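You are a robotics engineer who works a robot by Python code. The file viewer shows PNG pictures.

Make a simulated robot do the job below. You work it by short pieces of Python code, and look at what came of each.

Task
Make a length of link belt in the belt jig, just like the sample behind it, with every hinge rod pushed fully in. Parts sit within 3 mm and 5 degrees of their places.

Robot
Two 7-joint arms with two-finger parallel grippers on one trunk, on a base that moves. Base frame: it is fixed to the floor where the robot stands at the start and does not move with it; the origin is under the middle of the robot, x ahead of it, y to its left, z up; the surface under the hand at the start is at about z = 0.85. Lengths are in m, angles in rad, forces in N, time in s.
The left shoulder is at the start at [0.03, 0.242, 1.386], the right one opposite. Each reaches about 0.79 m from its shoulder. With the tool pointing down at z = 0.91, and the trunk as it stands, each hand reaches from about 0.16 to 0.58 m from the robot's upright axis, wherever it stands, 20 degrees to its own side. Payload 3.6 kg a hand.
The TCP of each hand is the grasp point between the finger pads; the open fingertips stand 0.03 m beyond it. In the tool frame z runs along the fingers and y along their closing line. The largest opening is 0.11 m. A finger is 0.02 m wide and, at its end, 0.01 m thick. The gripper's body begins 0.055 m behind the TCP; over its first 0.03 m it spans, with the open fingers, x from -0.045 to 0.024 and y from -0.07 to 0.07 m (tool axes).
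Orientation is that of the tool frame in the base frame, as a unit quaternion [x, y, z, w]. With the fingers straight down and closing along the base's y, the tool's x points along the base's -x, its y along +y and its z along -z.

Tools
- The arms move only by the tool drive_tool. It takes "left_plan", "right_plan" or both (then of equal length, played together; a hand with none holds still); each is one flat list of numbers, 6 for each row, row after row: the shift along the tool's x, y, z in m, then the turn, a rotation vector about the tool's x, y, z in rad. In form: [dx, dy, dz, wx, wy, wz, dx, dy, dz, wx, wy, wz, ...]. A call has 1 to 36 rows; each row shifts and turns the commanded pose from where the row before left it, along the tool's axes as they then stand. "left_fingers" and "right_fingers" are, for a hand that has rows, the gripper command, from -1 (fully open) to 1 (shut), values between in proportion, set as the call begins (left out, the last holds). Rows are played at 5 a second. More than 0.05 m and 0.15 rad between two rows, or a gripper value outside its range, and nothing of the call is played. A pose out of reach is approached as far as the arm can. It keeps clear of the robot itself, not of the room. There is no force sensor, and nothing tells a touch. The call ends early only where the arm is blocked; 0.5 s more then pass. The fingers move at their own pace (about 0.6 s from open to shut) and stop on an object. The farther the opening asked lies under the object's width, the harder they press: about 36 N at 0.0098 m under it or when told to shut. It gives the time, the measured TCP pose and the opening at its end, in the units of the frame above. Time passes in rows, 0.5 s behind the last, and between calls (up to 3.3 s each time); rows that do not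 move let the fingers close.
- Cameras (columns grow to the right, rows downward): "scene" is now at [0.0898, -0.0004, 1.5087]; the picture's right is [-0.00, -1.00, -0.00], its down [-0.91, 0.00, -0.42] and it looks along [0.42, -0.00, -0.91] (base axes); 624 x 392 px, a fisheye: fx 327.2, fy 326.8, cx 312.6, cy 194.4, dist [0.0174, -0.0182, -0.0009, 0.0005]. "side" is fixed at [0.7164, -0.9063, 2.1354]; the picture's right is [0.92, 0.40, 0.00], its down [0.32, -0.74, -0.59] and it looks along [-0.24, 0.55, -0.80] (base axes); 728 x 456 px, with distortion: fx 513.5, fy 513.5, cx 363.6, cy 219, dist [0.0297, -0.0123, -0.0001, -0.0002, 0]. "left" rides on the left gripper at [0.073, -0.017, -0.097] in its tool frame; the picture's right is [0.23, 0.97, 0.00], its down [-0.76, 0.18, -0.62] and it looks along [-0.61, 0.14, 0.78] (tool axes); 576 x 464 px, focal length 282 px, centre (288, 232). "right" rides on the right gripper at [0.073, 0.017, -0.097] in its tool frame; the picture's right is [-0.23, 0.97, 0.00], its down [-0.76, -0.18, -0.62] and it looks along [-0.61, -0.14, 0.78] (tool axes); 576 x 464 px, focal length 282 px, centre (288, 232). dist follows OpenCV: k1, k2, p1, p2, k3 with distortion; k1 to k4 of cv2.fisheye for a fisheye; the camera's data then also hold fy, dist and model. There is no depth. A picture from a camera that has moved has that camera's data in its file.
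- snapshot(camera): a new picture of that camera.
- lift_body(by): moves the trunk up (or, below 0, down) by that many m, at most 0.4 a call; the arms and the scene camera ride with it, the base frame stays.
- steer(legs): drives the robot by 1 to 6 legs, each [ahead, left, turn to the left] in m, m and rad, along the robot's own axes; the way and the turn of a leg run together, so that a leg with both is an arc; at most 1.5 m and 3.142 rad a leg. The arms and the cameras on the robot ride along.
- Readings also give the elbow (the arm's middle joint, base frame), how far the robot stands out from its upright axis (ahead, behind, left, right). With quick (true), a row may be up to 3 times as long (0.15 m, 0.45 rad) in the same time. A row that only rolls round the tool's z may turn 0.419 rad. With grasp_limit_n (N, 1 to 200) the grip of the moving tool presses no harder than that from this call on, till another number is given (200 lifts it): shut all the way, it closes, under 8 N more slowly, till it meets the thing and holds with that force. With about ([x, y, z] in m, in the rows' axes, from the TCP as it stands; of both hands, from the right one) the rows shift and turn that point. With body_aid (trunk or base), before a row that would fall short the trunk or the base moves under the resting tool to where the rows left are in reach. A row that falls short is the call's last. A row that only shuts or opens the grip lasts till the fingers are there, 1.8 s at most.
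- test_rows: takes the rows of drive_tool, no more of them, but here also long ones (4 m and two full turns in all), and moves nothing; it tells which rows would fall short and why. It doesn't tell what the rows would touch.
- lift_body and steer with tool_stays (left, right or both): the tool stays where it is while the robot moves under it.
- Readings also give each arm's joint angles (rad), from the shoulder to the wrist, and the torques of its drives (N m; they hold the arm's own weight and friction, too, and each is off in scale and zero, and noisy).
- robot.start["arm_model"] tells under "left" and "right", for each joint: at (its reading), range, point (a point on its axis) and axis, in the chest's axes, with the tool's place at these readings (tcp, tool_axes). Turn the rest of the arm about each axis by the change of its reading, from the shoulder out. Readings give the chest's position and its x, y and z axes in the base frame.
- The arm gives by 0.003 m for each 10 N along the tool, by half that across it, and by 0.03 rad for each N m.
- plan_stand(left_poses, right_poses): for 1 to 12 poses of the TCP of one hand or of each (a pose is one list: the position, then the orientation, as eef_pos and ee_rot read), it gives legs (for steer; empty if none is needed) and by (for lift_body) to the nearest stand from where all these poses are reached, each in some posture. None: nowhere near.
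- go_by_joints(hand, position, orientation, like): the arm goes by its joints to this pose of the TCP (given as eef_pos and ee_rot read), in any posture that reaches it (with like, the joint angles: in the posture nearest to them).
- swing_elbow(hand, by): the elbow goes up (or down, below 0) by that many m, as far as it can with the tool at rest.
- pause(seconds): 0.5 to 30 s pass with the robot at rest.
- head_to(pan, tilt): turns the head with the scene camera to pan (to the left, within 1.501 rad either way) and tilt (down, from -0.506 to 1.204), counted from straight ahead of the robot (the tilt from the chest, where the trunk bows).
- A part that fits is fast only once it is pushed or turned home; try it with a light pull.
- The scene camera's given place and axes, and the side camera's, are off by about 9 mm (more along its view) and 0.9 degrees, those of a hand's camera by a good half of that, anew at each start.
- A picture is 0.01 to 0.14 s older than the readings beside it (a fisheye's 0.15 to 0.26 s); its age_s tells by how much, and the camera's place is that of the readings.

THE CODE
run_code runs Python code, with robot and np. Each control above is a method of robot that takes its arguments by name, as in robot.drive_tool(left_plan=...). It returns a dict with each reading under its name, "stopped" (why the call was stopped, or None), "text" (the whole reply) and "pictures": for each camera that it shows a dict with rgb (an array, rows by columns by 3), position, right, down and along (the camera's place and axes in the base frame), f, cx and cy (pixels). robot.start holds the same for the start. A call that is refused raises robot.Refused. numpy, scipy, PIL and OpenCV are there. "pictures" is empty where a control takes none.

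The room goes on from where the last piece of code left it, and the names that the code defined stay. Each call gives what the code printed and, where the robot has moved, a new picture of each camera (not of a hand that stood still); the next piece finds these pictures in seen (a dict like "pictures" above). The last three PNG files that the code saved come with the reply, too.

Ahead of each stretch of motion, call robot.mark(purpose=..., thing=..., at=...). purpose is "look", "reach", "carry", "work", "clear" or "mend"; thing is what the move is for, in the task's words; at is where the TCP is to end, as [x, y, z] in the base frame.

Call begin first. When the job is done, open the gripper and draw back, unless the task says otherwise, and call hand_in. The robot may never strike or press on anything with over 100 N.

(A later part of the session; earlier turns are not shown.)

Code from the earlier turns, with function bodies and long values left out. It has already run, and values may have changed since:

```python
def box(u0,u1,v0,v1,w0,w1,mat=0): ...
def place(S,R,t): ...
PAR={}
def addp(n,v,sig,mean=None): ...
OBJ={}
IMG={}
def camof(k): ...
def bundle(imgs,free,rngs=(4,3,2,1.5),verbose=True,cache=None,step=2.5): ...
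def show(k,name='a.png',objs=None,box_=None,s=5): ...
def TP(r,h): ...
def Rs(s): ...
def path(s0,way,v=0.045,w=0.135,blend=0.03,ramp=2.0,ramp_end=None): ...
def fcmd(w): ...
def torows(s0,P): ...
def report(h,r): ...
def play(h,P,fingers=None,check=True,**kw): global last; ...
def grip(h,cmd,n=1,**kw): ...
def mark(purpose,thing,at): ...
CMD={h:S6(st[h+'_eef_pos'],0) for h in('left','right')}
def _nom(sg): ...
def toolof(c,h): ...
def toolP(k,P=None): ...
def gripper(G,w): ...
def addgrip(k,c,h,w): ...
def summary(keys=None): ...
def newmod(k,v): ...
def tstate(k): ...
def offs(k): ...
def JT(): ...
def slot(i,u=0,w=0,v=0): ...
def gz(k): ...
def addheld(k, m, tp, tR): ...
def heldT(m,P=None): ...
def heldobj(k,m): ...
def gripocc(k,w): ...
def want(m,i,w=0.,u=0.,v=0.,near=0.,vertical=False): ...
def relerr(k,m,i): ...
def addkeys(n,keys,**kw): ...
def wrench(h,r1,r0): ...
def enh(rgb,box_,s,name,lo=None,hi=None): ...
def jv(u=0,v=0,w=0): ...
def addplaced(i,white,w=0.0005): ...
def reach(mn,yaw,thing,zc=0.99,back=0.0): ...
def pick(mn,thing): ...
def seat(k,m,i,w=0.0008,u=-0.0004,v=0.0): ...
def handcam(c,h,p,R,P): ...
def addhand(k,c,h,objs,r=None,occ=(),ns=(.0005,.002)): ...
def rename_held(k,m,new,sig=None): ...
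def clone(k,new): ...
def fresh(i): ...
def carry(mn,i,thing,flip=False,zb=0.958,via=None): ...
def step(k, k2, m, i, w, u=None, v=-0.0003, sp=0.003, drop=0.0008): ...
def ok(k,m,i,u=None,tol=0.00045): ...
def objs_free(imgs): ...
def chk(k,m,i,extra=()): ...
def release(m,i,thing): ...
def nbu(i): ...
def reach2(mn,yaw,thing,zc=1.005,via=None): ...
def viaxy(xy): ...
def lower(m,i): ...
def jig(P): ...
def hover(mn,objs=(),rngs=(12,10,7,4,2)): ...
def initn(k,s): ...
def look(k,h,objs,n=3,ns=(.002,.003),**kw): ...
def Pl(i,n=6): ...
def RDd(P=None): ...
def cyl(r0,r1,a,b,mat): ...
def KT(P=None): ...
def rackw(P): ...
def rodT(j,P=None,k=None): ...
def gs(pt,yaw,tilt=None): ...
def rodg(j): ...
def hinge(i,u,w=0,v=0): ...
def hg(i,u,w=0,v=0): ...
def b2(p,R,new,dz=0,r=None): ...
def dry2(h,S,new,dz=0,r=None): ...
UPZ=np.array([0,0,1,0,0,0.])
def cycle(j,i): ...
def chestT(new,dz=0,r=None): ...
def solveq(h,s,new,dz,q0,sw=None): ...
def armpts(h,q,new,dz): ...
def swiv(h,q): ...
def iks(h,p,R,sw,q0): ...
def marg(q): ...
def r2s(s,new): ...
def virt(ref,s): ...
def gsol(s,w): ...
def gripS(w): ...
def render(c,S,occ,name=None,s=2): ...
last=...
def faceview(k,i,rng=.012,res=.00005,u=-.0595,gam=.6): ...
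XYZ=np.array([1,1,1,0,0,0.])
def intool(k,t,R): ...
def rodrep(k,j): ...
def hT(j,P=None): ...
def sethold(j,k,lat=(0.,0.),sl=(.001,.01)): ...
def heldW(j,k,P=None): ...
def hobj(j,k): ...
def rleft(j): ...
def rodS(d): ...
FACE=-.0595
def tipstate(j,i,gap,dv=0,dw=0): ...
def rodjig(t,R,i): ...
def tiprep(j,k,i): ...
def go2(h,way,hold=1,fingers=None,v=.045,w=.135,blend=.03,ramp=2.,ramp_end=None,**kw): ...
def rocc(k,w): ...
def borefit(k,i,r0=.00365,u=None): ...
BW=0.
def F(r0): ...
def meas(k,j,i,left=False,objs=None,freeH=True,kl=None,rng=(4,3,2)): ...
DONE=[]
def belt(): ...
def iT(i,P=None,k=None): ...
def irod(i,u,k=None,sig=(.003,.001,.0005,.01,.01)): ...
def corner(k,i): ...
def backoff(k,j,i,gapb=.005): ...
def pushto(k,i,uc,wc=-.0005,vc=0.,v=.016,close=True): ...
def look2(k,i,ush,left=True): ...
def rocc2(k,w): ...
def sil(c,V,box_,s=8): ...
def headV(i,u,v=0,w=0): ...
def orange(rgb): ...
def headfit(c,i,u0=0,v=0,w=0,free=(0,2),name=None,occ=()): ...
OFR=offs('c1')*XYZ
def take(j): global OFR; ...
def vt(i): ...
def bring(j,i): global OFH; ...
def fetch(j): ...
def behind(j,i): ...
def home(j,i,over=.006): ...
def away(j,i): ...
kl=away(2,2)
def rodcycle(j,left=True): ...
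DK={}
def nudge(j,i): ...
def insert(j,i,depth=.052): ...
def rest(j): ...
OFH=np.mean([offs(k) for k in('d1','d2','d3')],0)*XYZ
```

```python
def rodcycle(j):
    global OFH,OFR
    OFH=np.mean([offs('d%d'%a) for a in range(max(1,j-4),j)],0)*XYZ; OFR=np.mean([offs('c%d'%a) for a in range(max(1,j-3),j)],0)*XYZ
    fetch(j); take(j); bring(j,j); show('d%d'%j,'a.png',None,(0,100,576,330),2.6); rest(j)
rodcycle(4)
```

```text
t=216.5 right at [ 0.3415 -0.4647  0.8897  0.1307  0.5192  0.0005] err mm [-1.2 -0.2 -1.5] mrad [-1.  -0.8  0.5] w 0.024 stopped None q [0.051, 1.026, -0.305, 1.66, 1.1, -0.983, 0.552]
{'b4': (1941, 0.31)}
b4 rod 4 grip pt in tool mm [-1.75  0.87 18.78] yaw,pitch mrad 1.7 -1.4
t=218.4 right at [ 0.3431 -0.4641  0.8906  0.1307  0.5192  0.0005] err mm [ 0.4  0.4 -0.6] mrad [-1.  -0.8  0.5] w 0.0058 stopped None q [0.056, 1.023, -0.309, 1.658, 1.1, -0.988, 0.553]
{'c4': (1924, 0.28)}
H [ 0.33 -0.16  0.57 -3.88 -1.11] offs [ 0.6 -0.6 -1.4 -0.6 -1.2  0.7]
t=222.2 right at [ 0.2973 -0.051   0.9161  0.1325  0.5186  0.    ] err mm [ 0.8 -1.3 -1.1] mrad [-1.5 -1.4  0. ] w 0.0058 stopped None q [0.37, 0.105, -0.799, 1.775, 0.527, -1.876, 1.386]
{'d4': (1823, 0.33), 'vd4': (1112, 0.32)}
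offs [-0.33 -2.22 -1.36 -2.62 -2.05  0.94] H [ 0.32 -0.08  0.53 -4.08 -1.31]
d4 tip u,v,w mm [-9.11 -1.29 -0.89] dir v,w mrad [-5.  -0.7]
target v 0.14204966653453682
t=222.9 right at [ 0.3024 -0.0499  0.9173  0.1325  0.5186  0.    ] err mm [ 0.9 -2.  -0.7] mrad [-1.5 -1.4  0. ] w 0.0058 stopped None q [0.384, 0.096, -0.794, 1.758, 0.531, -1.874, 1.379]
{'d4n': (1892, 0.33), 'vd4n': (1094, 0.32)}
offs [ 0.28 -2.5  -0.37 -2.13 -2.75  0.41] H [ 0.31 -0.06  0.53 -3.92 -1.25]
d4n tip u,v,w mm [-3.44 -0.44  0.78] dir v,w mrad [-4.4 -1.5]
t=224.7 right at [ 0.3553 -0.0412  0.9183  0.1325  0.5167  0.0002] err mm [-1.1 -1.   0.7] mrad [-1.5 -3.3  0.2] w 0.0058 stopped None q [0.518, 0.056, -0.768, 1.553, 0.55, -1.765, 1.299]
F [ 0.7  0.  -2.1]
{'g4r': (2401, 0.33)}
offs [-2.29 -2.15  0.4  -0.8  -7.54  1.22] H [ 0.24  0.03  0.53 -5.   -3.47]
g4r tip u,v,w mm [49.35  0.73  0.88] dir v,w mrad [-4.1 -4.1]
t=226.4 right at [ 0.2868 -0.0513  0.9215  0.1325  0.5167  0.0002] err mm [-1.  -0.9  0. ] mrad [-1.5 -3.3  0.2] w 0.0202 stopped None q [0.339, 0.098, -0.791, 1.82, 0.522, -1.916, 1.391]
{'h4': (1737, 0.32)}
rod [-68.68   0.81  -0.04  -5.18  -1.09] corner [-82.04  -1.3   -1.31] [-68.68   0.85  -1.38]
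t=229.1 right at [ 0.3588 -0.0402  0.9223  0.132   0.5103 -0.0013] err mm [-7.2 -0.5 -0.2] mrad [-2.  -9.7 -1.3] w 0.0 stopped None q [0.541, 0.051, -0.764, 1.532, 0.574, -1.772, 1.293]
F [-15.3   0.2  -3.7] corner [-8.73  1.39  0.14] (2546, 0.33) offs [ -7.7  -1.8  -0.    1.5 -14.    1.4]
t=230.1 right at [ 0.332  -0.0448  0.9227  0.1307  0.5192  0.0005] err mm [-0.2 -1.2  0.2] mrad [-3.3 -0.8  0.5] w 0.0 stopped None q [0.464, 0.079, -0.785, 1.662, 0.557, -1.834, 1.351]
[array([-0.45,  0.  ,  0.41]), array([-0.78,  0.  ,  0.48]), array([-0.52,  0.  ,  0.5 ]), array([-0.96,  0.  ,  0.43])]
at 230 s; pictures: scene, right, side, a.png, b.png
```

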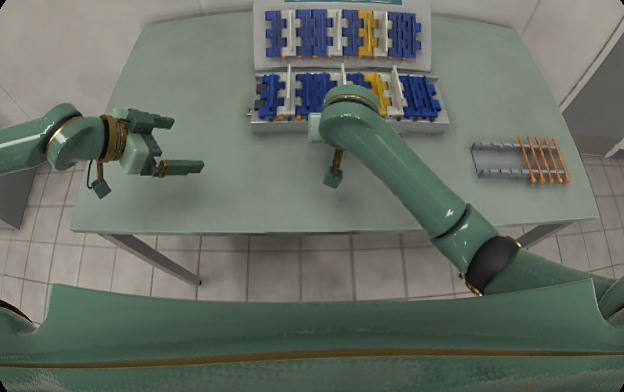

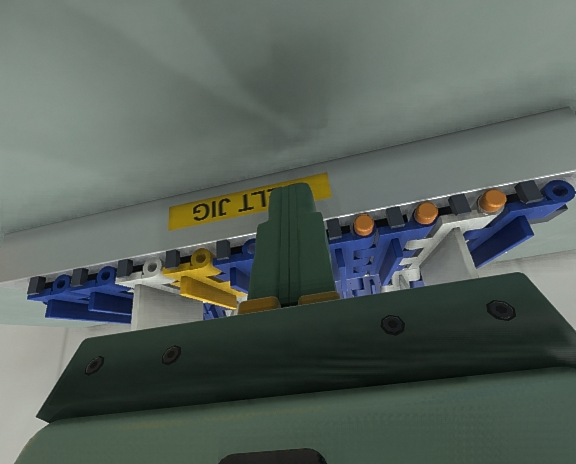

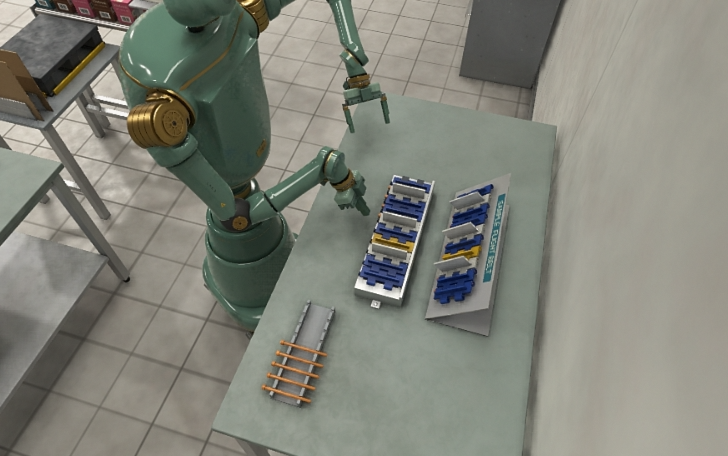

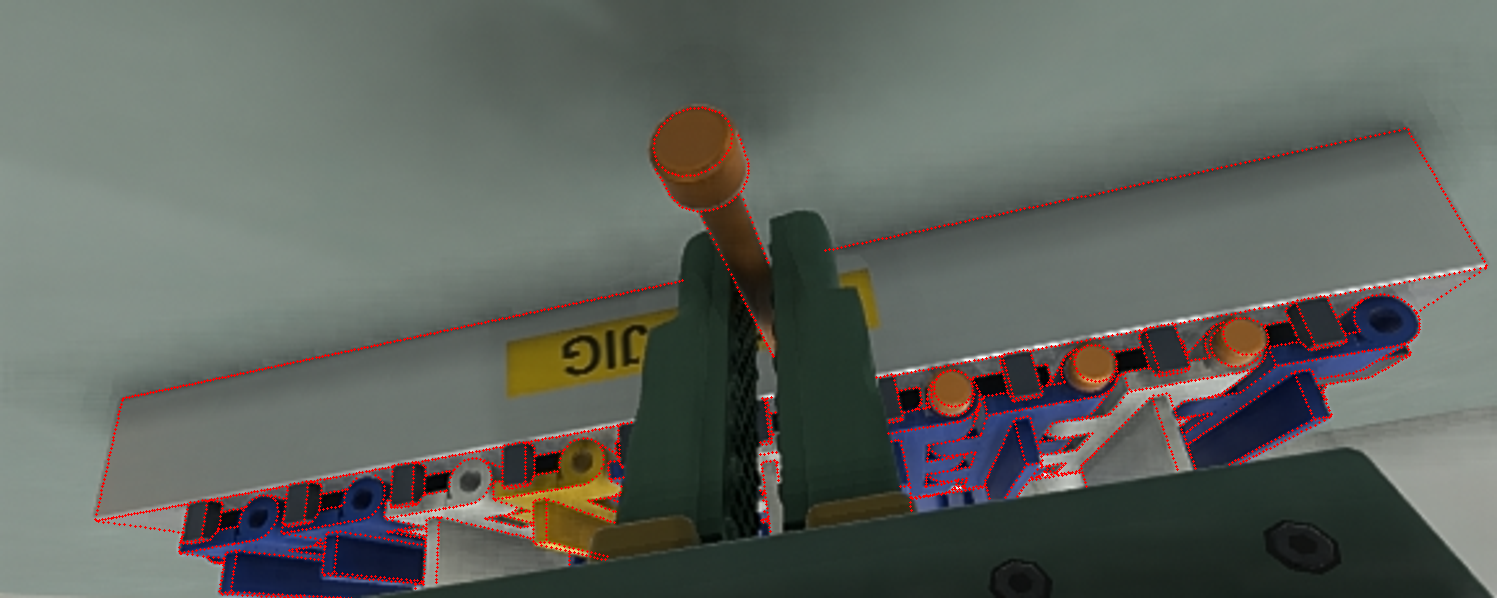

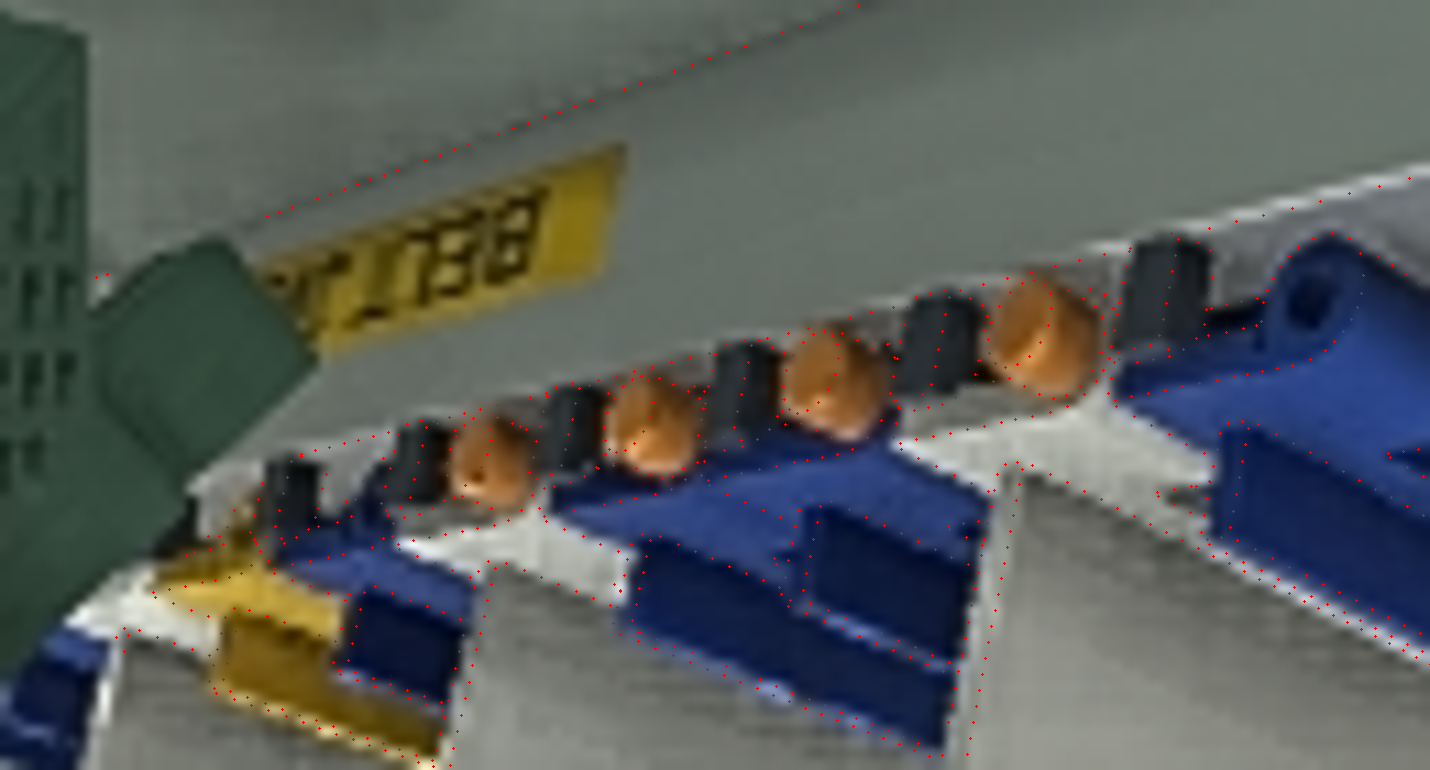

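```python
def bring(j,i):
    T=np.r_[0,0,0,.1365,.521,0]; t,R=hT(j); Rt=Rs(T+[0,0,0,-.002,-.001,0]); T[:3]=hinge(i,FACE-.009,BW,vt(i))-Rt@(t+R[:,0]*RDd()['L'])-OFH[:3]
    mark('carry','hinge rod %d'%j,T[:3])
    go2('right',[CMD['right']+.028*UPZ,T+jv(-.012),T],blend=.016,ramp=3.,ramp_end=3.5)
    k='d%d'%j; tip,d=meas(k,j,i,True,rng=(6,4,3,2)); print('target v',round(vt(i)*1000,2)); return tip,d
def insert(j,i,depth=.053):
    tip,d=rodjig(*heldW(j,DK.get(j,'d%d'%j)),i)
    if np.hypot(vt(i)-tip[1],tip[2])>.0017 and tip[0]<-.006 and np.abs(tip[1:]).max()<.005: tip,d=nudge(j,i)
    dv=.75*(vt(i)-tip[1]); dw=.8*(-tip[2])-.0001
    if np.hypot(dv,dw)>.0015 or np.abs(d).max()>.015 or not -.013<tip[0]<-.002: raise RuntimeError('check tip')
    c0=CMD['right'].copy(); r0=last; E=c0+jv(depth-tip[0],dv+.02*d[0],dw-.0002+.02*d[1]); mark('work','hinge rod %d'%j,E[:3])
    P=np.array([c0+jv(min(.003,-tip[0]/2),dv,dw),c0+jv(.003-tip[0],dv,dw)]); Q=path(P[-1],[E],v=.014,ramp=.6,ramp_end=1.5)
    play('right',np.vstack([P,Q])); f=F(r0); print('F',f)
    q=PAR['H%d'%j]; addp('H%d'%j,q,[.002,.0003,.0003,.003,.01]); u0=q[0]
    tip,d=meas('g%dr'%j,j,i,False)
    if np.abs(f).max()>8 or abs(tip[0]-depth)>.0045 or abs(PAR['H%d'%j][0]-u0)>.002: raise RuntimeError('check insertion')
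rodcycle(5)
```

```text
t=233.9 right at [ 0.3471 -0.4951  0.8923  0.1307  0.5192  0.0005] err mm [0.2 0.  0.8] mrad [-1.  -0.8  0.5] w 0.0238 stopped None q [0.038, 1.028, -0.243, 1.58, 1.187, -0.965, 0.41]
{'b5': (1807, 0.33)}
b5 rod 5 grip pt in tool mm [-0.02  0.55 19.57] yaw,pitch mrad -0.5 -1.4
t=235.7 right at [ 0.3473 -0.495   0.8914  0.1305  0.5187  0.0006] err mm [ 0.4  0.1 -0.1] mrad [-1.2 -1.3  0.6] w 0.006 stopped None q [0.037, 1.03, -0.243, 1.581, 1.192, -0.967, 0.412]
{'c5': (1793, 0.31)}
H [ 0.86 -0.13 -0.75 -3.68 -3.48] offs [-0.1 -0.5 -0.3 -0.8 -3.3  2.8]
t=239.6 right at [ 0.3004 -0.0883  0.9172  0.1306  0.5211  0.0004] err mm [-0.6 -1.2 -1.4] mrad [-5.9  0.1  0.4] w 0.006 stopped None q [0.323, 0.18, -0.73, 1.861, 0.56, -1.871, 1.326]
{'d5': (1792, 0.34), 'vd5': (1118, 0.32)}
offs [-2.53 -3.09 -0.86 -3.34 -3.15  1.04] H [ 0.82 -0.12 -0.8  -3.44 -3.57]
d5 tip u,v,w mm [-11.41  -1.28  -0.26] dir v,w mrad [-2.6  1.4]
target v 0.32
t=241.4 right at [ 0.3644 -0.0774  0.9189  0.1326  0.5191  0.    ] err mm [-0.3  0.1  0.4] mrad [-3.9 -1.9  0. ] w 0.006 stopped None q [0.497, 0.14, -0.719, 1.616, 0.597, -1.751, 1.246]
F [-0.6 -0.4 -1.9]
{'g5r': (2382, 0.33)}
offs [-1.54 -2.77  0.51 -2.77 -7.23  1.92] H [ 0.79 -0.06 -0.82 -4.09 -6.09]
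g5r tip u,v,w mm [53.92  0.13  0.87] dir v,w mrad [-2.7 -0.1]
t=243.0 right at [ 0.2966 -0.0873  0.9243  0.1306  0.5211  0.0004] err mm [ 0.  -0.3  3. ] mrad [-5.9  0.1  0.4] w 0.0198 stopped None q [0.314, 0.169, -0.719, 1.876, 0.562, -1.892, 1.325]
{'h5': (1876, 0.34)}
rod [-64.16   0.51   0.01  -3.38  -0.37] corner [-75.82   0.79   0.59] [-64.16   0.57  -1.25]
t=245.7 right at [ 0.3644 -0.0795  0.9214  0.1307  0.5109  0.0011] err mm [-4.5 -0.4  1. ] mrad [ -5.8 -10.1   1.1] w 0.0001 stopped None q [0.496, 0.133, -0.7, 1.616, 0.604, -1.765, 1.232]
F [-8.2  0.5 -2.6] corner [-8.95 -1.56 -0.97] (2441, 0.32) offs [ -5.4  -3.1   0.9  -1.9 -13.3   1.5]
t=246.7 right at [ 0.3345 -0.0852  0.9199  0.1301  0.519  -0.0014] err mm [-0.6 -2.2 -0.5] mrad [-6.4 -2.  -1.4] w 0.0001 stopped None q [0.419, 0.164, -0.719, 1.742, 0.592, -1.819, 1.286]
[array([-0.42,  0.  ,  0.54]), array([-0.45,  0.  ,  0.33]), array([-0.73,  0.  ,  0.75]), array([-1.09,  0.  ,  0.28]), array([-0.94,  0.  ,  1.29])]
at 247 s; pictures: scene, right, side, a.png, b.png
```

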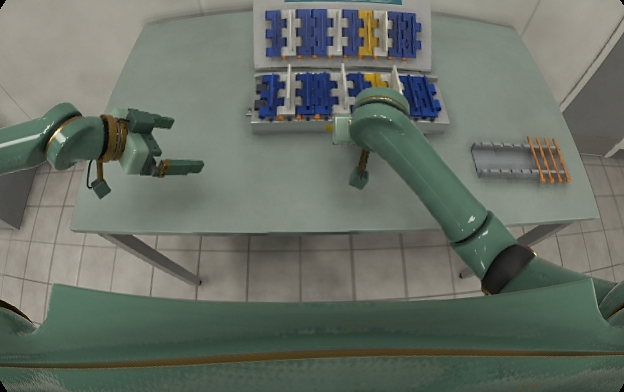

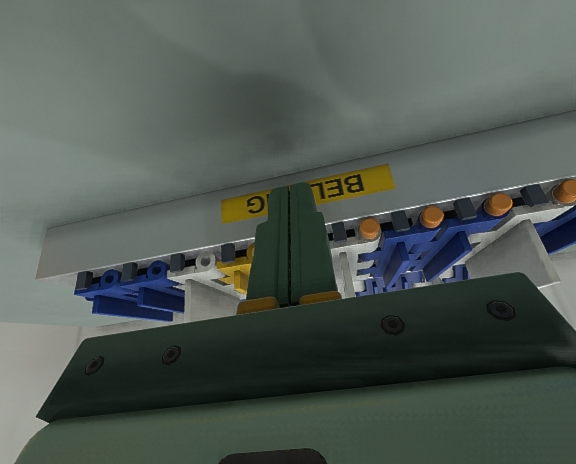

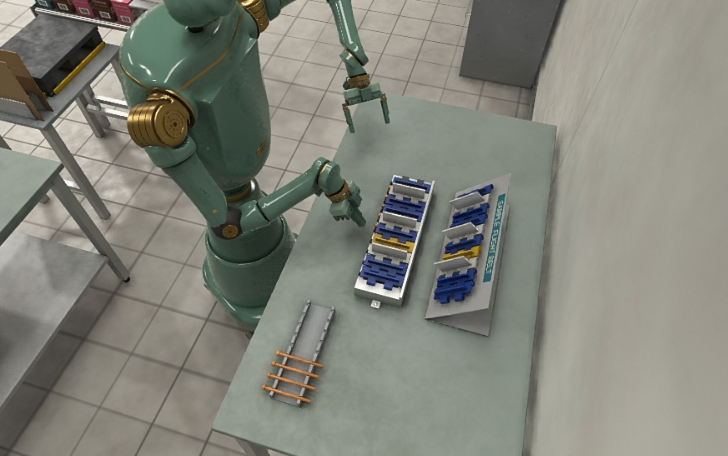

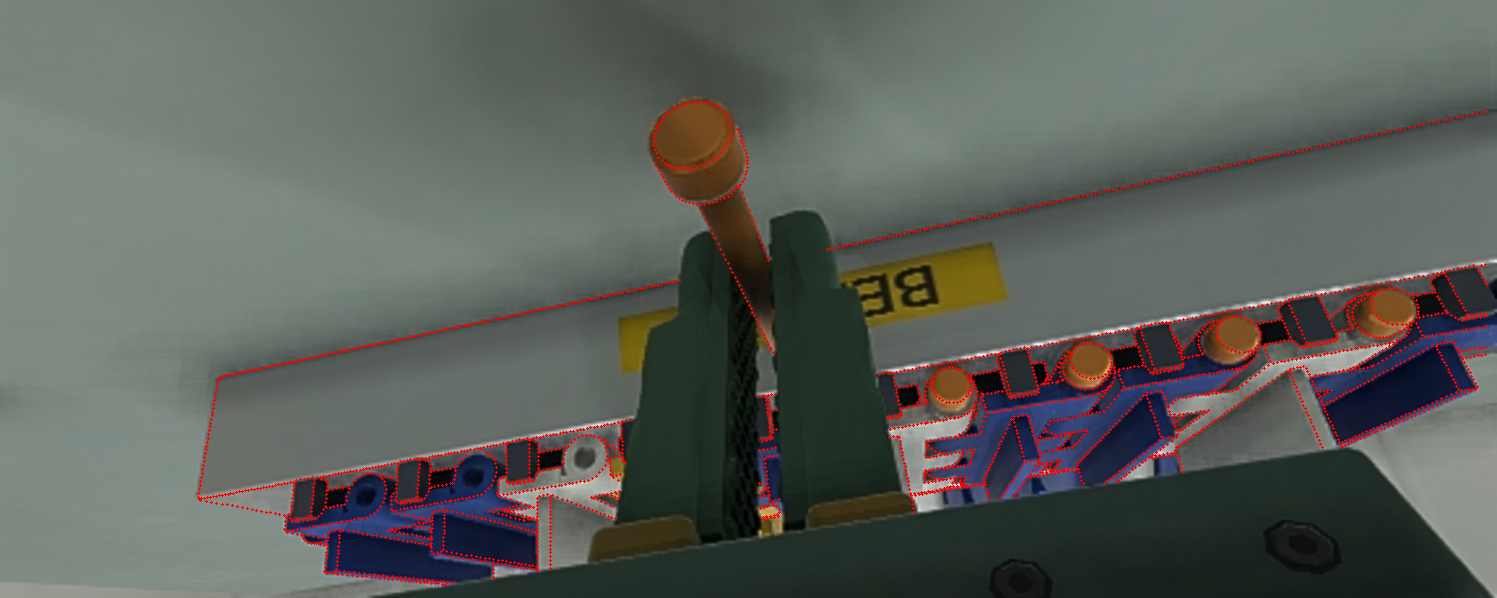

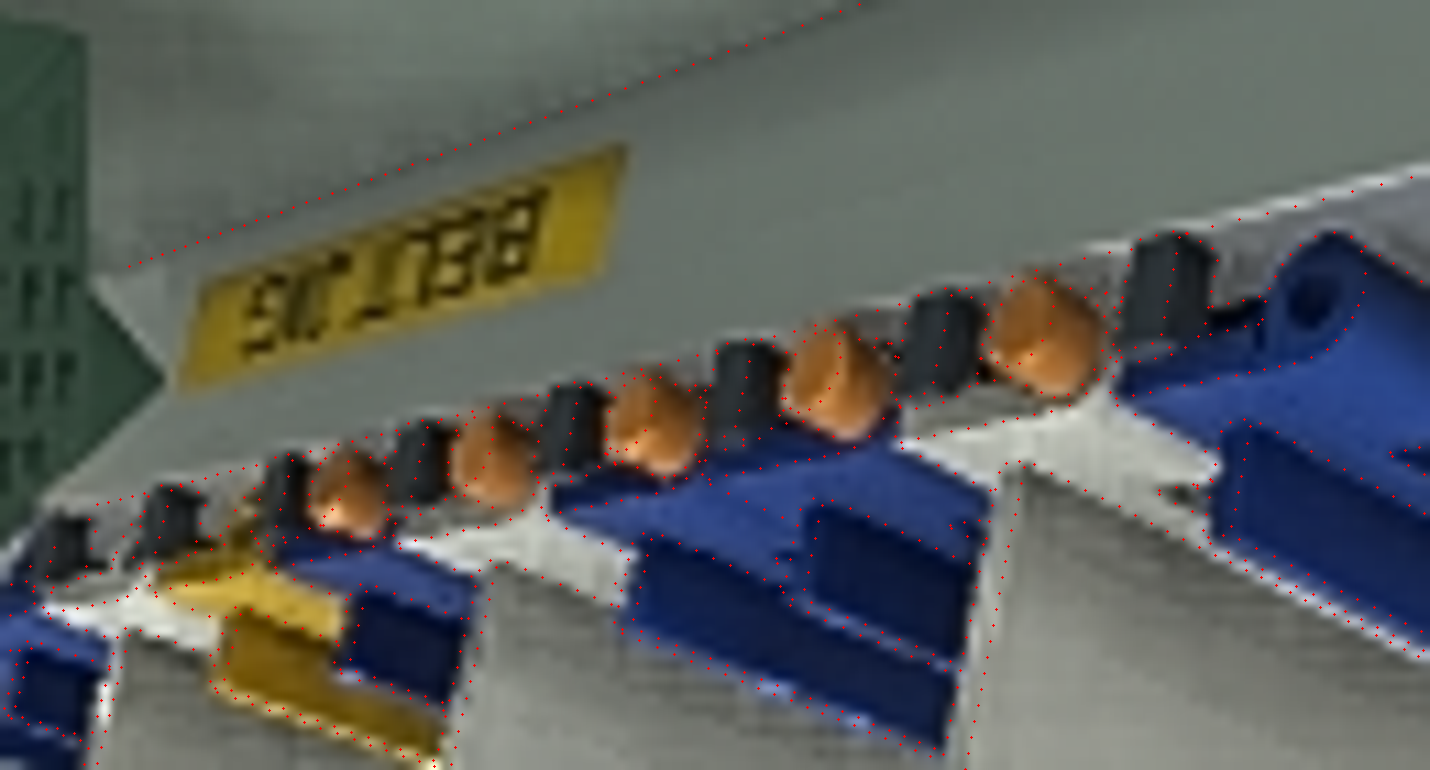

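```python
home.__defaults__=(.007,)
def rodcycle(j):
    global OFH,OFR
    OFH=np.mean([offs('d%d'%a) for a in range(max(1,j-2),j)],0)*XYZ; OFR=np.mean([offs('c%d'%a) for a in range(max(1,j-3),j)],0)*XYZ
    fetch(j); take(j); bring(j,j); show('d%d'%j,'a.png',None,(0,100,576,330),2.6); rest(j)
def rest(j):
    insert(j,j); behind(j,j); home(j,j); kl=away(j,j)
    print('right cam',[headfit(camof('j%d'%j),i,free=(0,1)) for i in range(max(1,j-3),j)]); show(kl,'b.png',None,(150,145,280,215),11)
rodcycle(6)
```

```text
t=249.6 right at [ 0.3489 -0.5254  0.8919  0.1301  0.519  -0.0014] err mm [-1.8 -0.6  0.4] mrad [-1.5 -1.  -1.4] w 0.024 stopped None q [0.037, 1.033, -0.199, 1.494, 1.278, -0.951, 0.274]
{'b6': (1603, 0.35)}
b6 rod 6 grip pt in tool mm [-0.02  0.28 20.13] yaw,pitch mrad -1.7 -2.2
t=251.7 right at [ 0.349  -0.5253  0.8923  0.1326  0.5211 -0.0001] err mm [-1.7 -0.5  0.8] mrad [ 0.9  1.1 -0.1] w 0.006 stopped None q [0.038, 1.033, -0.201, 1.494, 1.278, -0.953, 0.276]
{'c6': (1604, 0.31)}
H [ 0.49 -0.13 -1.36 -4.12 -3.47] offs [-0.4 -0.6  0.3  1.2 -3.3  0.8]
t=254.8 right at [ 0.3063 -0.1247  0.9183  0.1326  0.5211 -0.0001] err mm [-1.1 -1.3 -1.1] mrad [-3.9  0.1 -0.1] w 0.006 stopped None q [0.302, 0.265, -0.672, 1.904, 0.613, -1.836, 1.274]
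{'d6': (1690, 0.34), 'vd6': (1113, 0.34)}
offs [-1.   -2.65 -1.74 -1.85 -4.32  1.21] H [ 0.51 -0.09 -1.37 -3.45 -3.39]
d6 tip u,v,w mm [-8.61  0.36 -0.94] dir v,w mrad [-1.1  0.1]
target v 0.28
t=256.5 right at [ 0.3672 -0.1171  0.9212  0.1326  0.5191  0.    ] err mm [-1.3 -1.7  1.3] mrad [-3.9 -1.9  0. ] w 0.006 stopped None q [0.457, 0.213, -0.651, 1.682, 0.639, -1.745, 1.183]
F [ 0.5  0.  -2.7]
{'g6r': (2286, 0.35)}
offs [-1.64 -2.95  0.42 -0.52 -9.94  1.7 ] H [ 0.26 -0.01 -1.37 -4.82 -6.84]
g6r tip u,v,w mm [51.98  0.16  1.46] dir v,w mrad [-1.1 -2.1]
t=258.1 right at [ 0.298  -0.1258  0.9207  0.1326  0.5211 -0.0001] err mm [-1.9 -1.  -0.8] mrad [-3.9  0.1 -0.1] w 0.0198 stopped None q [0.279, 0.267, -0.668, 1.943, 0.614, -1.862, 1.286]
{'h6': (1681, 0.32)}
rod [-66.13   0.09   0.03  -1.37   0.09] corner [-80.09   0.4   -1.34] [-66.13   0.16  -1.  ]
t=261.2 right at [ 0.3695 -0.1172  0.9234  0.1369  0.5066  0.0018] err mm [-7.8 -1.3  0.9] mrad [  0.4 -14.4   1.8] w 0.0 stopped None q [0.469, 0.204, -0.641, 1.667, 0.656, -1.758, 1.171]
F [-19.7  -0.   -4.4] corner [-8.6  -0.57  0.52] (2358, 0.33) offs [ -8.5  -3.    0.4   1.1 -18.1   1.5]
t=262.2 right at [ 0.3439 -0.1221  0.9235  0.1326  0.5211 -0.0001] err mm [ 0.3 -2.3  1. ] mrad [-3.9  0.1 -0.1] w 0.0 stopped None q [0.394, 0.243, -0.656, 1.792, 0.641, -1.796, 1.227]
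right cam [array([0.06, 0.15, 0.  ]), array([-0.44,  0.2 ,  0.  ]), array([ 0.07, -0.09,  0.  ])]
at 262 s; pictures: scene, right, side, a.png, b.png
```

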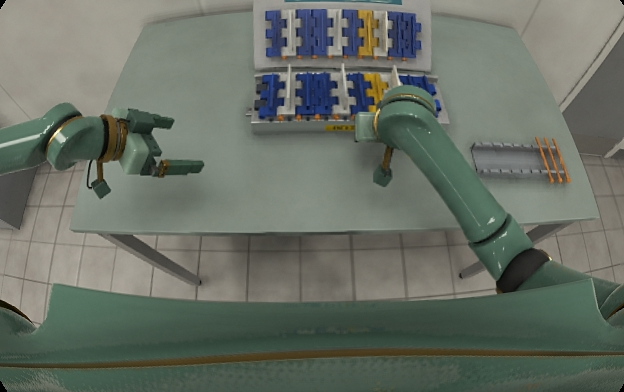

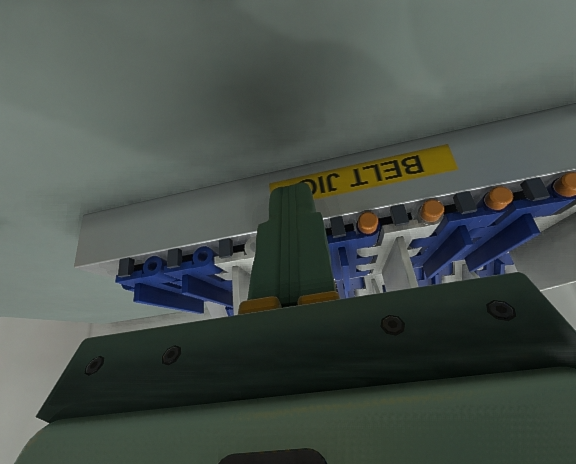

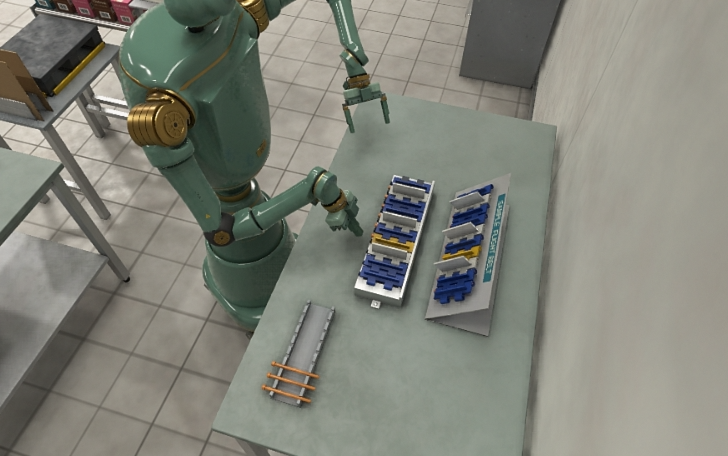

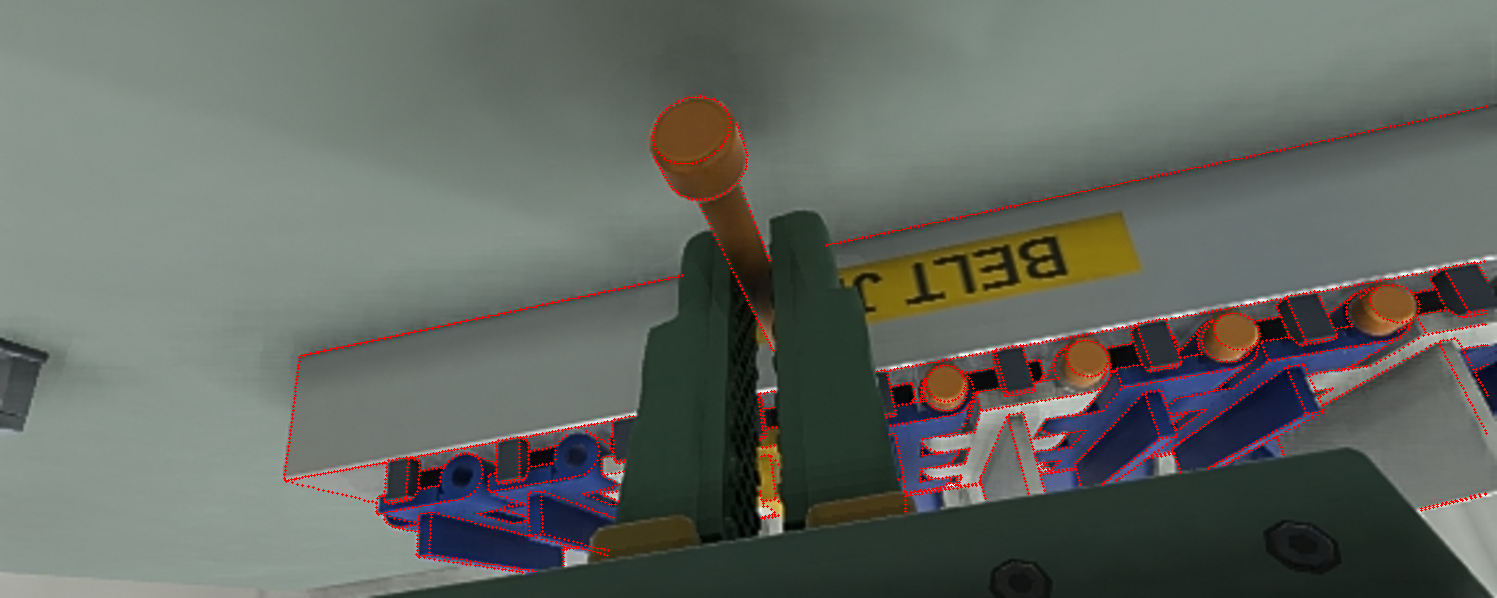

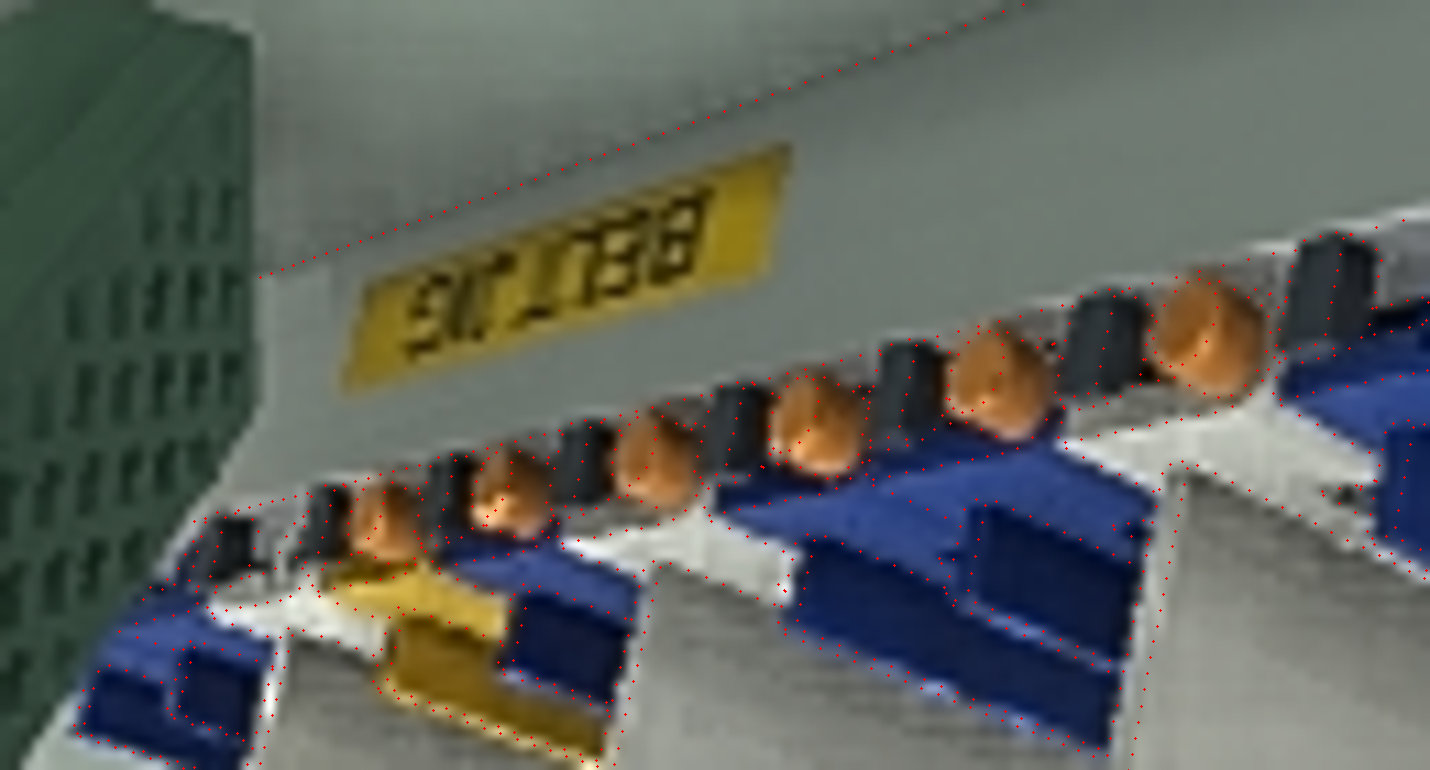

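```python
def insert(j,i,depth=.053):
    tip,d=rodjig(*heldW(j,DK.get(j,'d%d'%j)),i)
    if np.hypot(vt(i)-tip[1],tip[2])>.0019 and tip[0]<-.006 and np.abs(tip[1:]).max()<.005: tip,d=nudge(j,i)
    dz=offs(DK.get(j,'d%d'%j))[2]-np.mean([offs('g%dr'%a)[2] for a in(j-1,j-2)])
    dv=.75*(vt(i)-tip[1]); dw=-tip[2]+.4*dz; dwE=-tip[2]+.85*dz+.02*d[1]
    print('dv,dw,dwE',np.round(np.array([dv,dw,dwE])*1000,2))
    if np.hypot(vt(i)-tip[1],tip[2])>.002 or np.abs(d).max()>.015 or not -.013<tip[0]<-.002: raise RuntimeError('check tip')
    c0=CMD['right'].copy(); r0=last; E=c0+jv(depth-tip[0],dv+.02*d[0],dwE); mark('work','hinge rod %d'%j,E[:3])
    P=np.array([c0+jv(min(.003,-tip[0]/2),dv,dw),c0+jv(.003-tip[0],dv,dw)]); Q=path(P[-1],[E],v=.014,ramp=.6,ramp_end=1.5)
    play('right',np.vstack([P,Q])); f=F(r0); print('F',f)
    q=PAR['H%d'%j]; addp('H%d'%j,q,[.002,.0003,.0003,.003,.01]); u0=q[0]
    tip,d=meas('g%dr'%j,j,i,False)
    if np.abs(f).max()>8 or abs(tip[0]-depth)>.0045 or abs(PAR['H%d'%j][0]-u0)>.002: raise RuntimeError('check insertion')
rodcycle(7)
```

```text
t=265.7 right at [ 0.3532 -0.5529  0.8938  0.1326  0.5211 -0.0001] err mm [-1.6  0.5  3. ] mrad [ 0.9  1.1 -0.1] w 0.0241 stopped None q [0.061, 1.012, -0.15, 1.389, 1.356, -0.967, 0.129]
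{'b7': (1305, 0.32)}
b7 rod 7 grip pt in tool mm [ 1.46 -0.18 19.63] yaw,pitch mrad -1.6 -0.2
t=267.6 right at [ 0.3535 -0.5532  0.8936  0.1326  0.5191  0.    ] err mm [-1.3  0.2  2.8] mrad [ 0.9 -0.9  0. ] w 0.0058 stopped None q [0.065, 1.012, -0.152, 1.386, 1.358, -0.969, 0.127]
{'c7': (1302, 0.28)}
H [-1.2  -0.13 -1.18 -4.29 -1.44] offs [ 1.  -0.5  0.8  1.9 -1.3  0.6]
t=271.1 right at [ 0.3137 -0.1622  0.92    0.1364  0.521  -0.0011] err mm [-0.8 -1.5  0.4] mrad [-0.1 -0.  -1.1] w 0.0058 stopped None q [0.276, 0.354, -0.606, 1.946, 0.668, -1.792, 1.211]
{'d7': (1604, 0.28), 'vd7': (1095, 0.33)}
offs [-0.6  -3.27 -0.38  5.63 -1.87  0.77] H [-1.21 -0.08 -1.2  -3.21 -1.5 ]
d7 tip u,v,w mm [-7.92  0.52  0.83] dir v,w mrad [6.6 0.6]
target v 0.29
dv,dw,dwE [-0.17 -1.17 -1.54]
t=272.8 right at [ 0.3739 -0.1541  0.9197  0.1364  0.521  -0.0011] err mm [-0.9 -1.4  1.6] mrad [-0.1 -0.  -1.1] w 0.0058 stopped None q [0.435, 0.297, -0.602, 1.714, 0.684, -1.7, 1.115]
F [-0.4 -0.5 -1.3]
{'g7r': (2020, 0.33)}
offs [-0.96 -3.2   0.15  4.55 -5.36  0.8 ] H [-1.18 -0.1  -1.15 -4.07 -2.47]
g7r tip u,v,w mm [52.61  0.42 -0.35] dir v,w mrad [ 4.7 -1.9]
t=274.5 right at [ 0.3045 -0.1645  0.9237  0.1364  0.5229 -0.0013] err mm [-0.2 -2.1  2. ] mrad [-0.1  1.9 -1.3] w 0.0198 stopped None q [0.25, 0.358, -0.599, 1.99, 0.67, -1.819, 1.225]
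{'h7': (1569, 0.3)}
rod [-65.52   0.46  -0.    -0.97   0.13] corner [-78.74  -0.31   1.59] [-65.52   0.38  -0.77]
t=277.3 right at [ 0.3757 -0.1544  0.9197  0.1383  0.5084 -0.0008] err mm [-5.1 -1.5 -0.1] mrad [  1.8 -12.6  -0.8] w 0.0 stopped None q [0.443, 0.286, -0.593, 1.702, 0.7, -1.716, 1.108]
F [-18.    0.   -1.9] corner [-8.61  0.13 -1.88] (2107, 0.32) offs [ -7.   -3.2   0.7   5.4 -15.9   0.2]
t=278.2 right at [ 0.3473 -0.1565  0.9226  0.1364  0.521  -0.0011] err mm [0.3 0.3 2.8] mrad [-0.1 -0.  -1.1] w 0.0 stopped None q [0.367, 0.321, -0.602, 1.834, 0.688, -1.765, 1.171]
right cam [array([-0.2 ,  0.32,  0.  ]), array([-0.15, -0.05,  0.  ]), array([ 0.55, -0.08,  0.  ])]
at 278 s; pictures: scene, right, side, a.png, b.png
```

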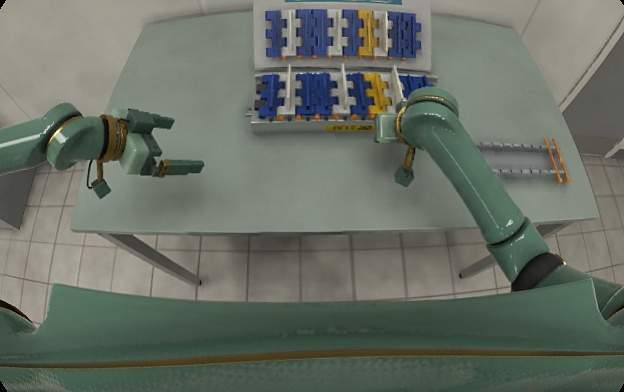

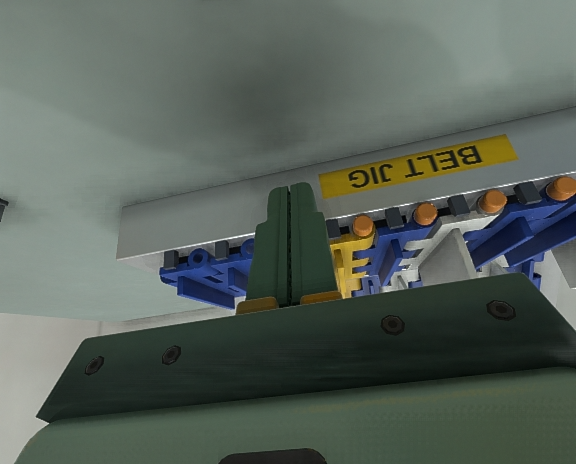

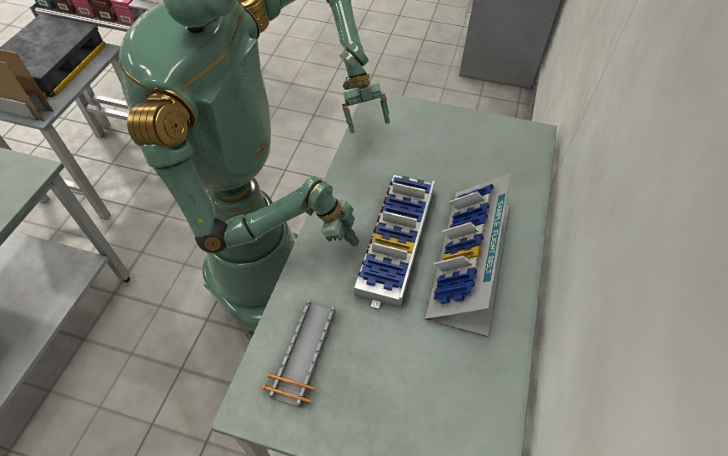

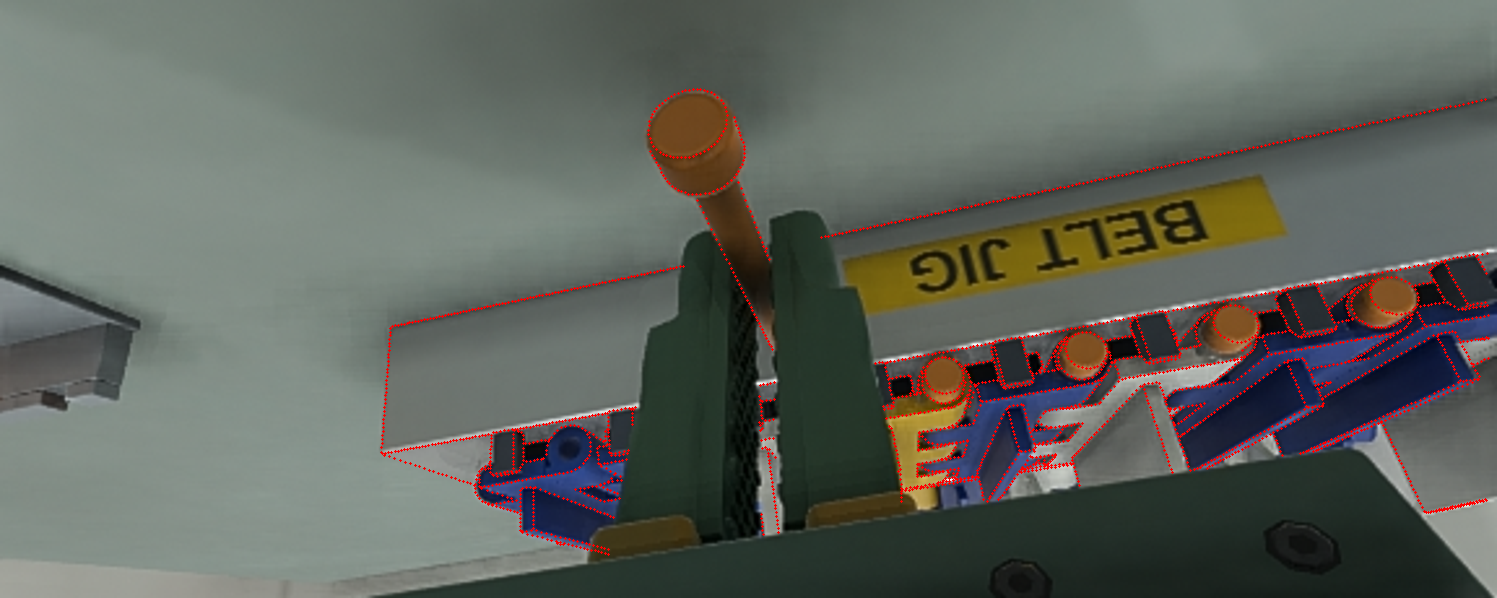

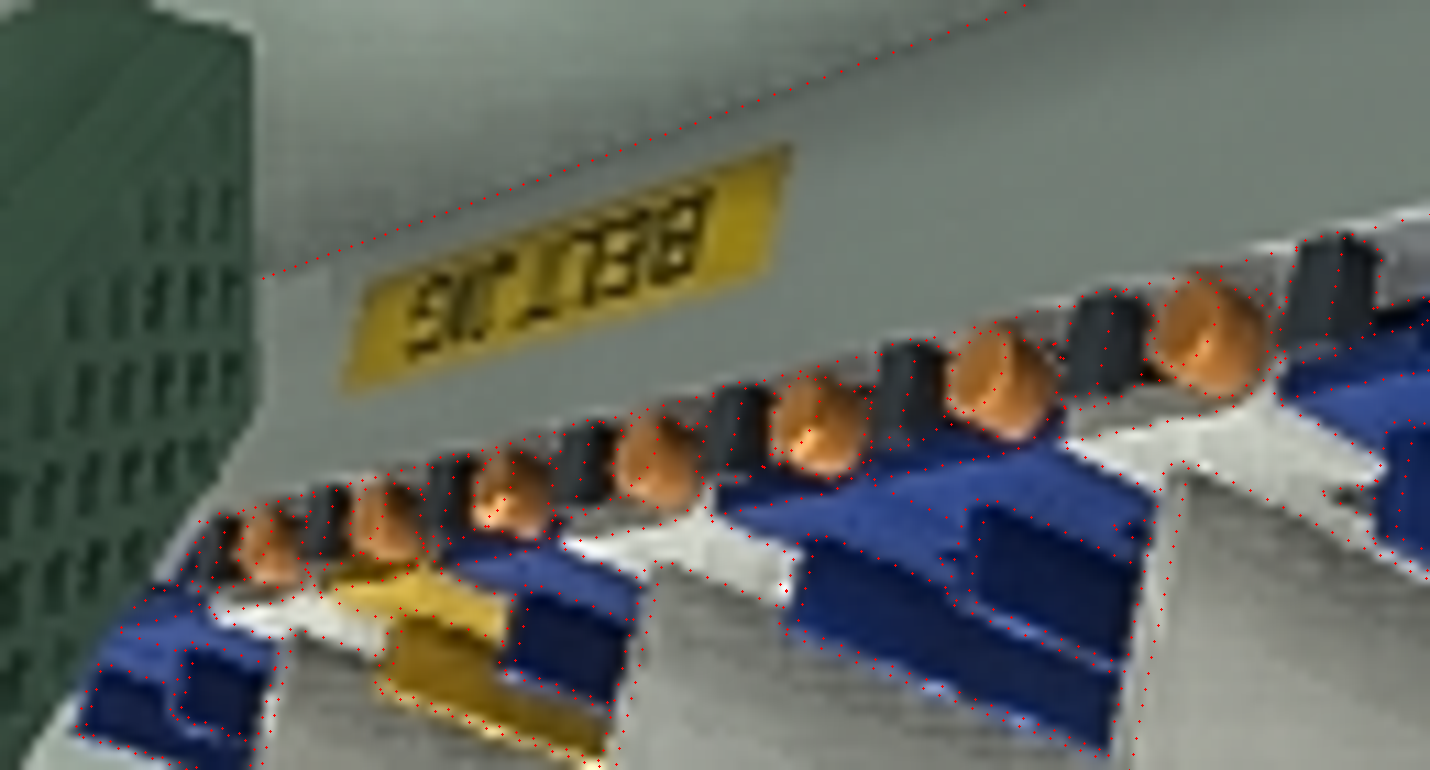

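```python
rodcycle(8)
```

```text
t=281.8 right at [ 0.3595 -0.5853  0.8907  0.1287  0.5192  0.001 ] err mm [ 1.  -2.1  0.6] mrad [-3.  -0.8  1. ] w 0.0239 stopped None q [0.115, 1.0, -0.127, 1.257, 1.445, -0.988, -0.024]
{'b8': (1069, 0.27)}
b8 rod 8 grip pt in tool mm [ 1.9   1.32 18.74] yaw,pitch mrad -0.3 -2.0
t=283.7 right at [ 0.3593 -0.5849  0.8905  0.1286  0.5168  0.0012] err mm [ 0.8 -1.7  0.4] mrad [-3.1 -3.2  1.2] w 0.0058 stopped None q [0.117, 1.0, -0.129, 1.257, 1.447, -0.991, -0.023]
{'c8': (1039, 0.29)}
H [-1.5  -0.21 -0.47 -4.25 -4.84] offs [ 1.8 -1.   0.8 -0.2 -4.9  1.8]
t=287.3 right at [ 0.3167 -0.1987  0.9191  0.1369  0.5168  0.0011] err mm [-2.1 -0.6  0.7] mrad [ 0.4 -4.2  1.1] w 0.0058 stopped None q [0.244, 0.435, -0.541, 1.969, 0.721, -1.74, 1.152]
{'d8': (1415, 0.3), 'vd8': (1094, 0.32)}
offs [-0.63 -1.88  0.37  2.91 -7.    1.45] H [-1.52 -0.2  -0.48 -2.8  -4.81]
d8 tip u,v,w mm [-8.81  2.09  0.91] dir v,w mrad [ 4.3 -1.2]
target v 0.48
dv,dw,dwE [-1.2  -0.87 -0.86]
t=289.1 right at [ 0.3801 -0.1921  0.9202  0.1369  0.5211  0.0008] err mm [-0.1 -1.1  2.7] mrad [0.4 0.1 0.8] w 0.0058 stopped None q [0.41, 0.372, -0.546, 1.737, 0.733, -1.66, 1.054]
F [-0.3 -0.8 -2.2]
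{'g8r': (1761, 0.3)}
offs [-0.91 -1.97  1.08  2.31 -7.05  0.39] H [-1.46 -0.13 -0.46 -4.12 -7.38]
g8r tip u,v,w mm [52.77  0.81  0.98] dir v,w mrad [2.4 1.3]
t=290.8 right at [ 0.3085 -0.2004  0.9216  0.1364  0.521  -0.0011] err mm [-1.4  0.9  0.8] mrad [-0.1 -0.  -1.1] w 0.0199 stopped None q [0.211, 0.438, -0.524, 2.011, 0.714, -1.758, 1.154]
{'h8': (1420, 0.32)}
rod [-65.37   0.99  -0.03  -4.19  -0.61] corner [-78.48   0.09  -0.76] [-65.37   1.1   -1.07]
t=293.5 right at [ 0.3793 -0.1927  0.9216  0.1384  0.5108 -0.001 ] err mm [-6.5 -0.4  0.4] mrad [  1.9 -10.2  -1. ] w 0.0002 stopped None q [0.414, 0.36, -0.529, 1.73, 0.749, -1.686, 1.042]
F [-16.1   0.2  -1.7] corner [-8.61 -0.71 -0.78] (1854, 0.27) offs [ -6.9  -2.4   0.3   3.5 -15.8  -1.5]
t=294.6 right at [ 0.3515 -0.1961  0.9227  0.1383  0.521  -0.0017] err mm [-0.5  0.1  1.5] mrad [ 1.8 -0.  -1.7] w 0.0002 stopped None q [0.33, 0.403, -0.534, 1.864, 0.738, -1.719, 1.105]
right cam [array([-0.1 , -0.05,  0.  ]), array([0.44, 0.02, 0.  ]), array([-0.48,  0.18,  0.  ])]
at 295 s; pictures: scene, right, side, a.png, b.png
```

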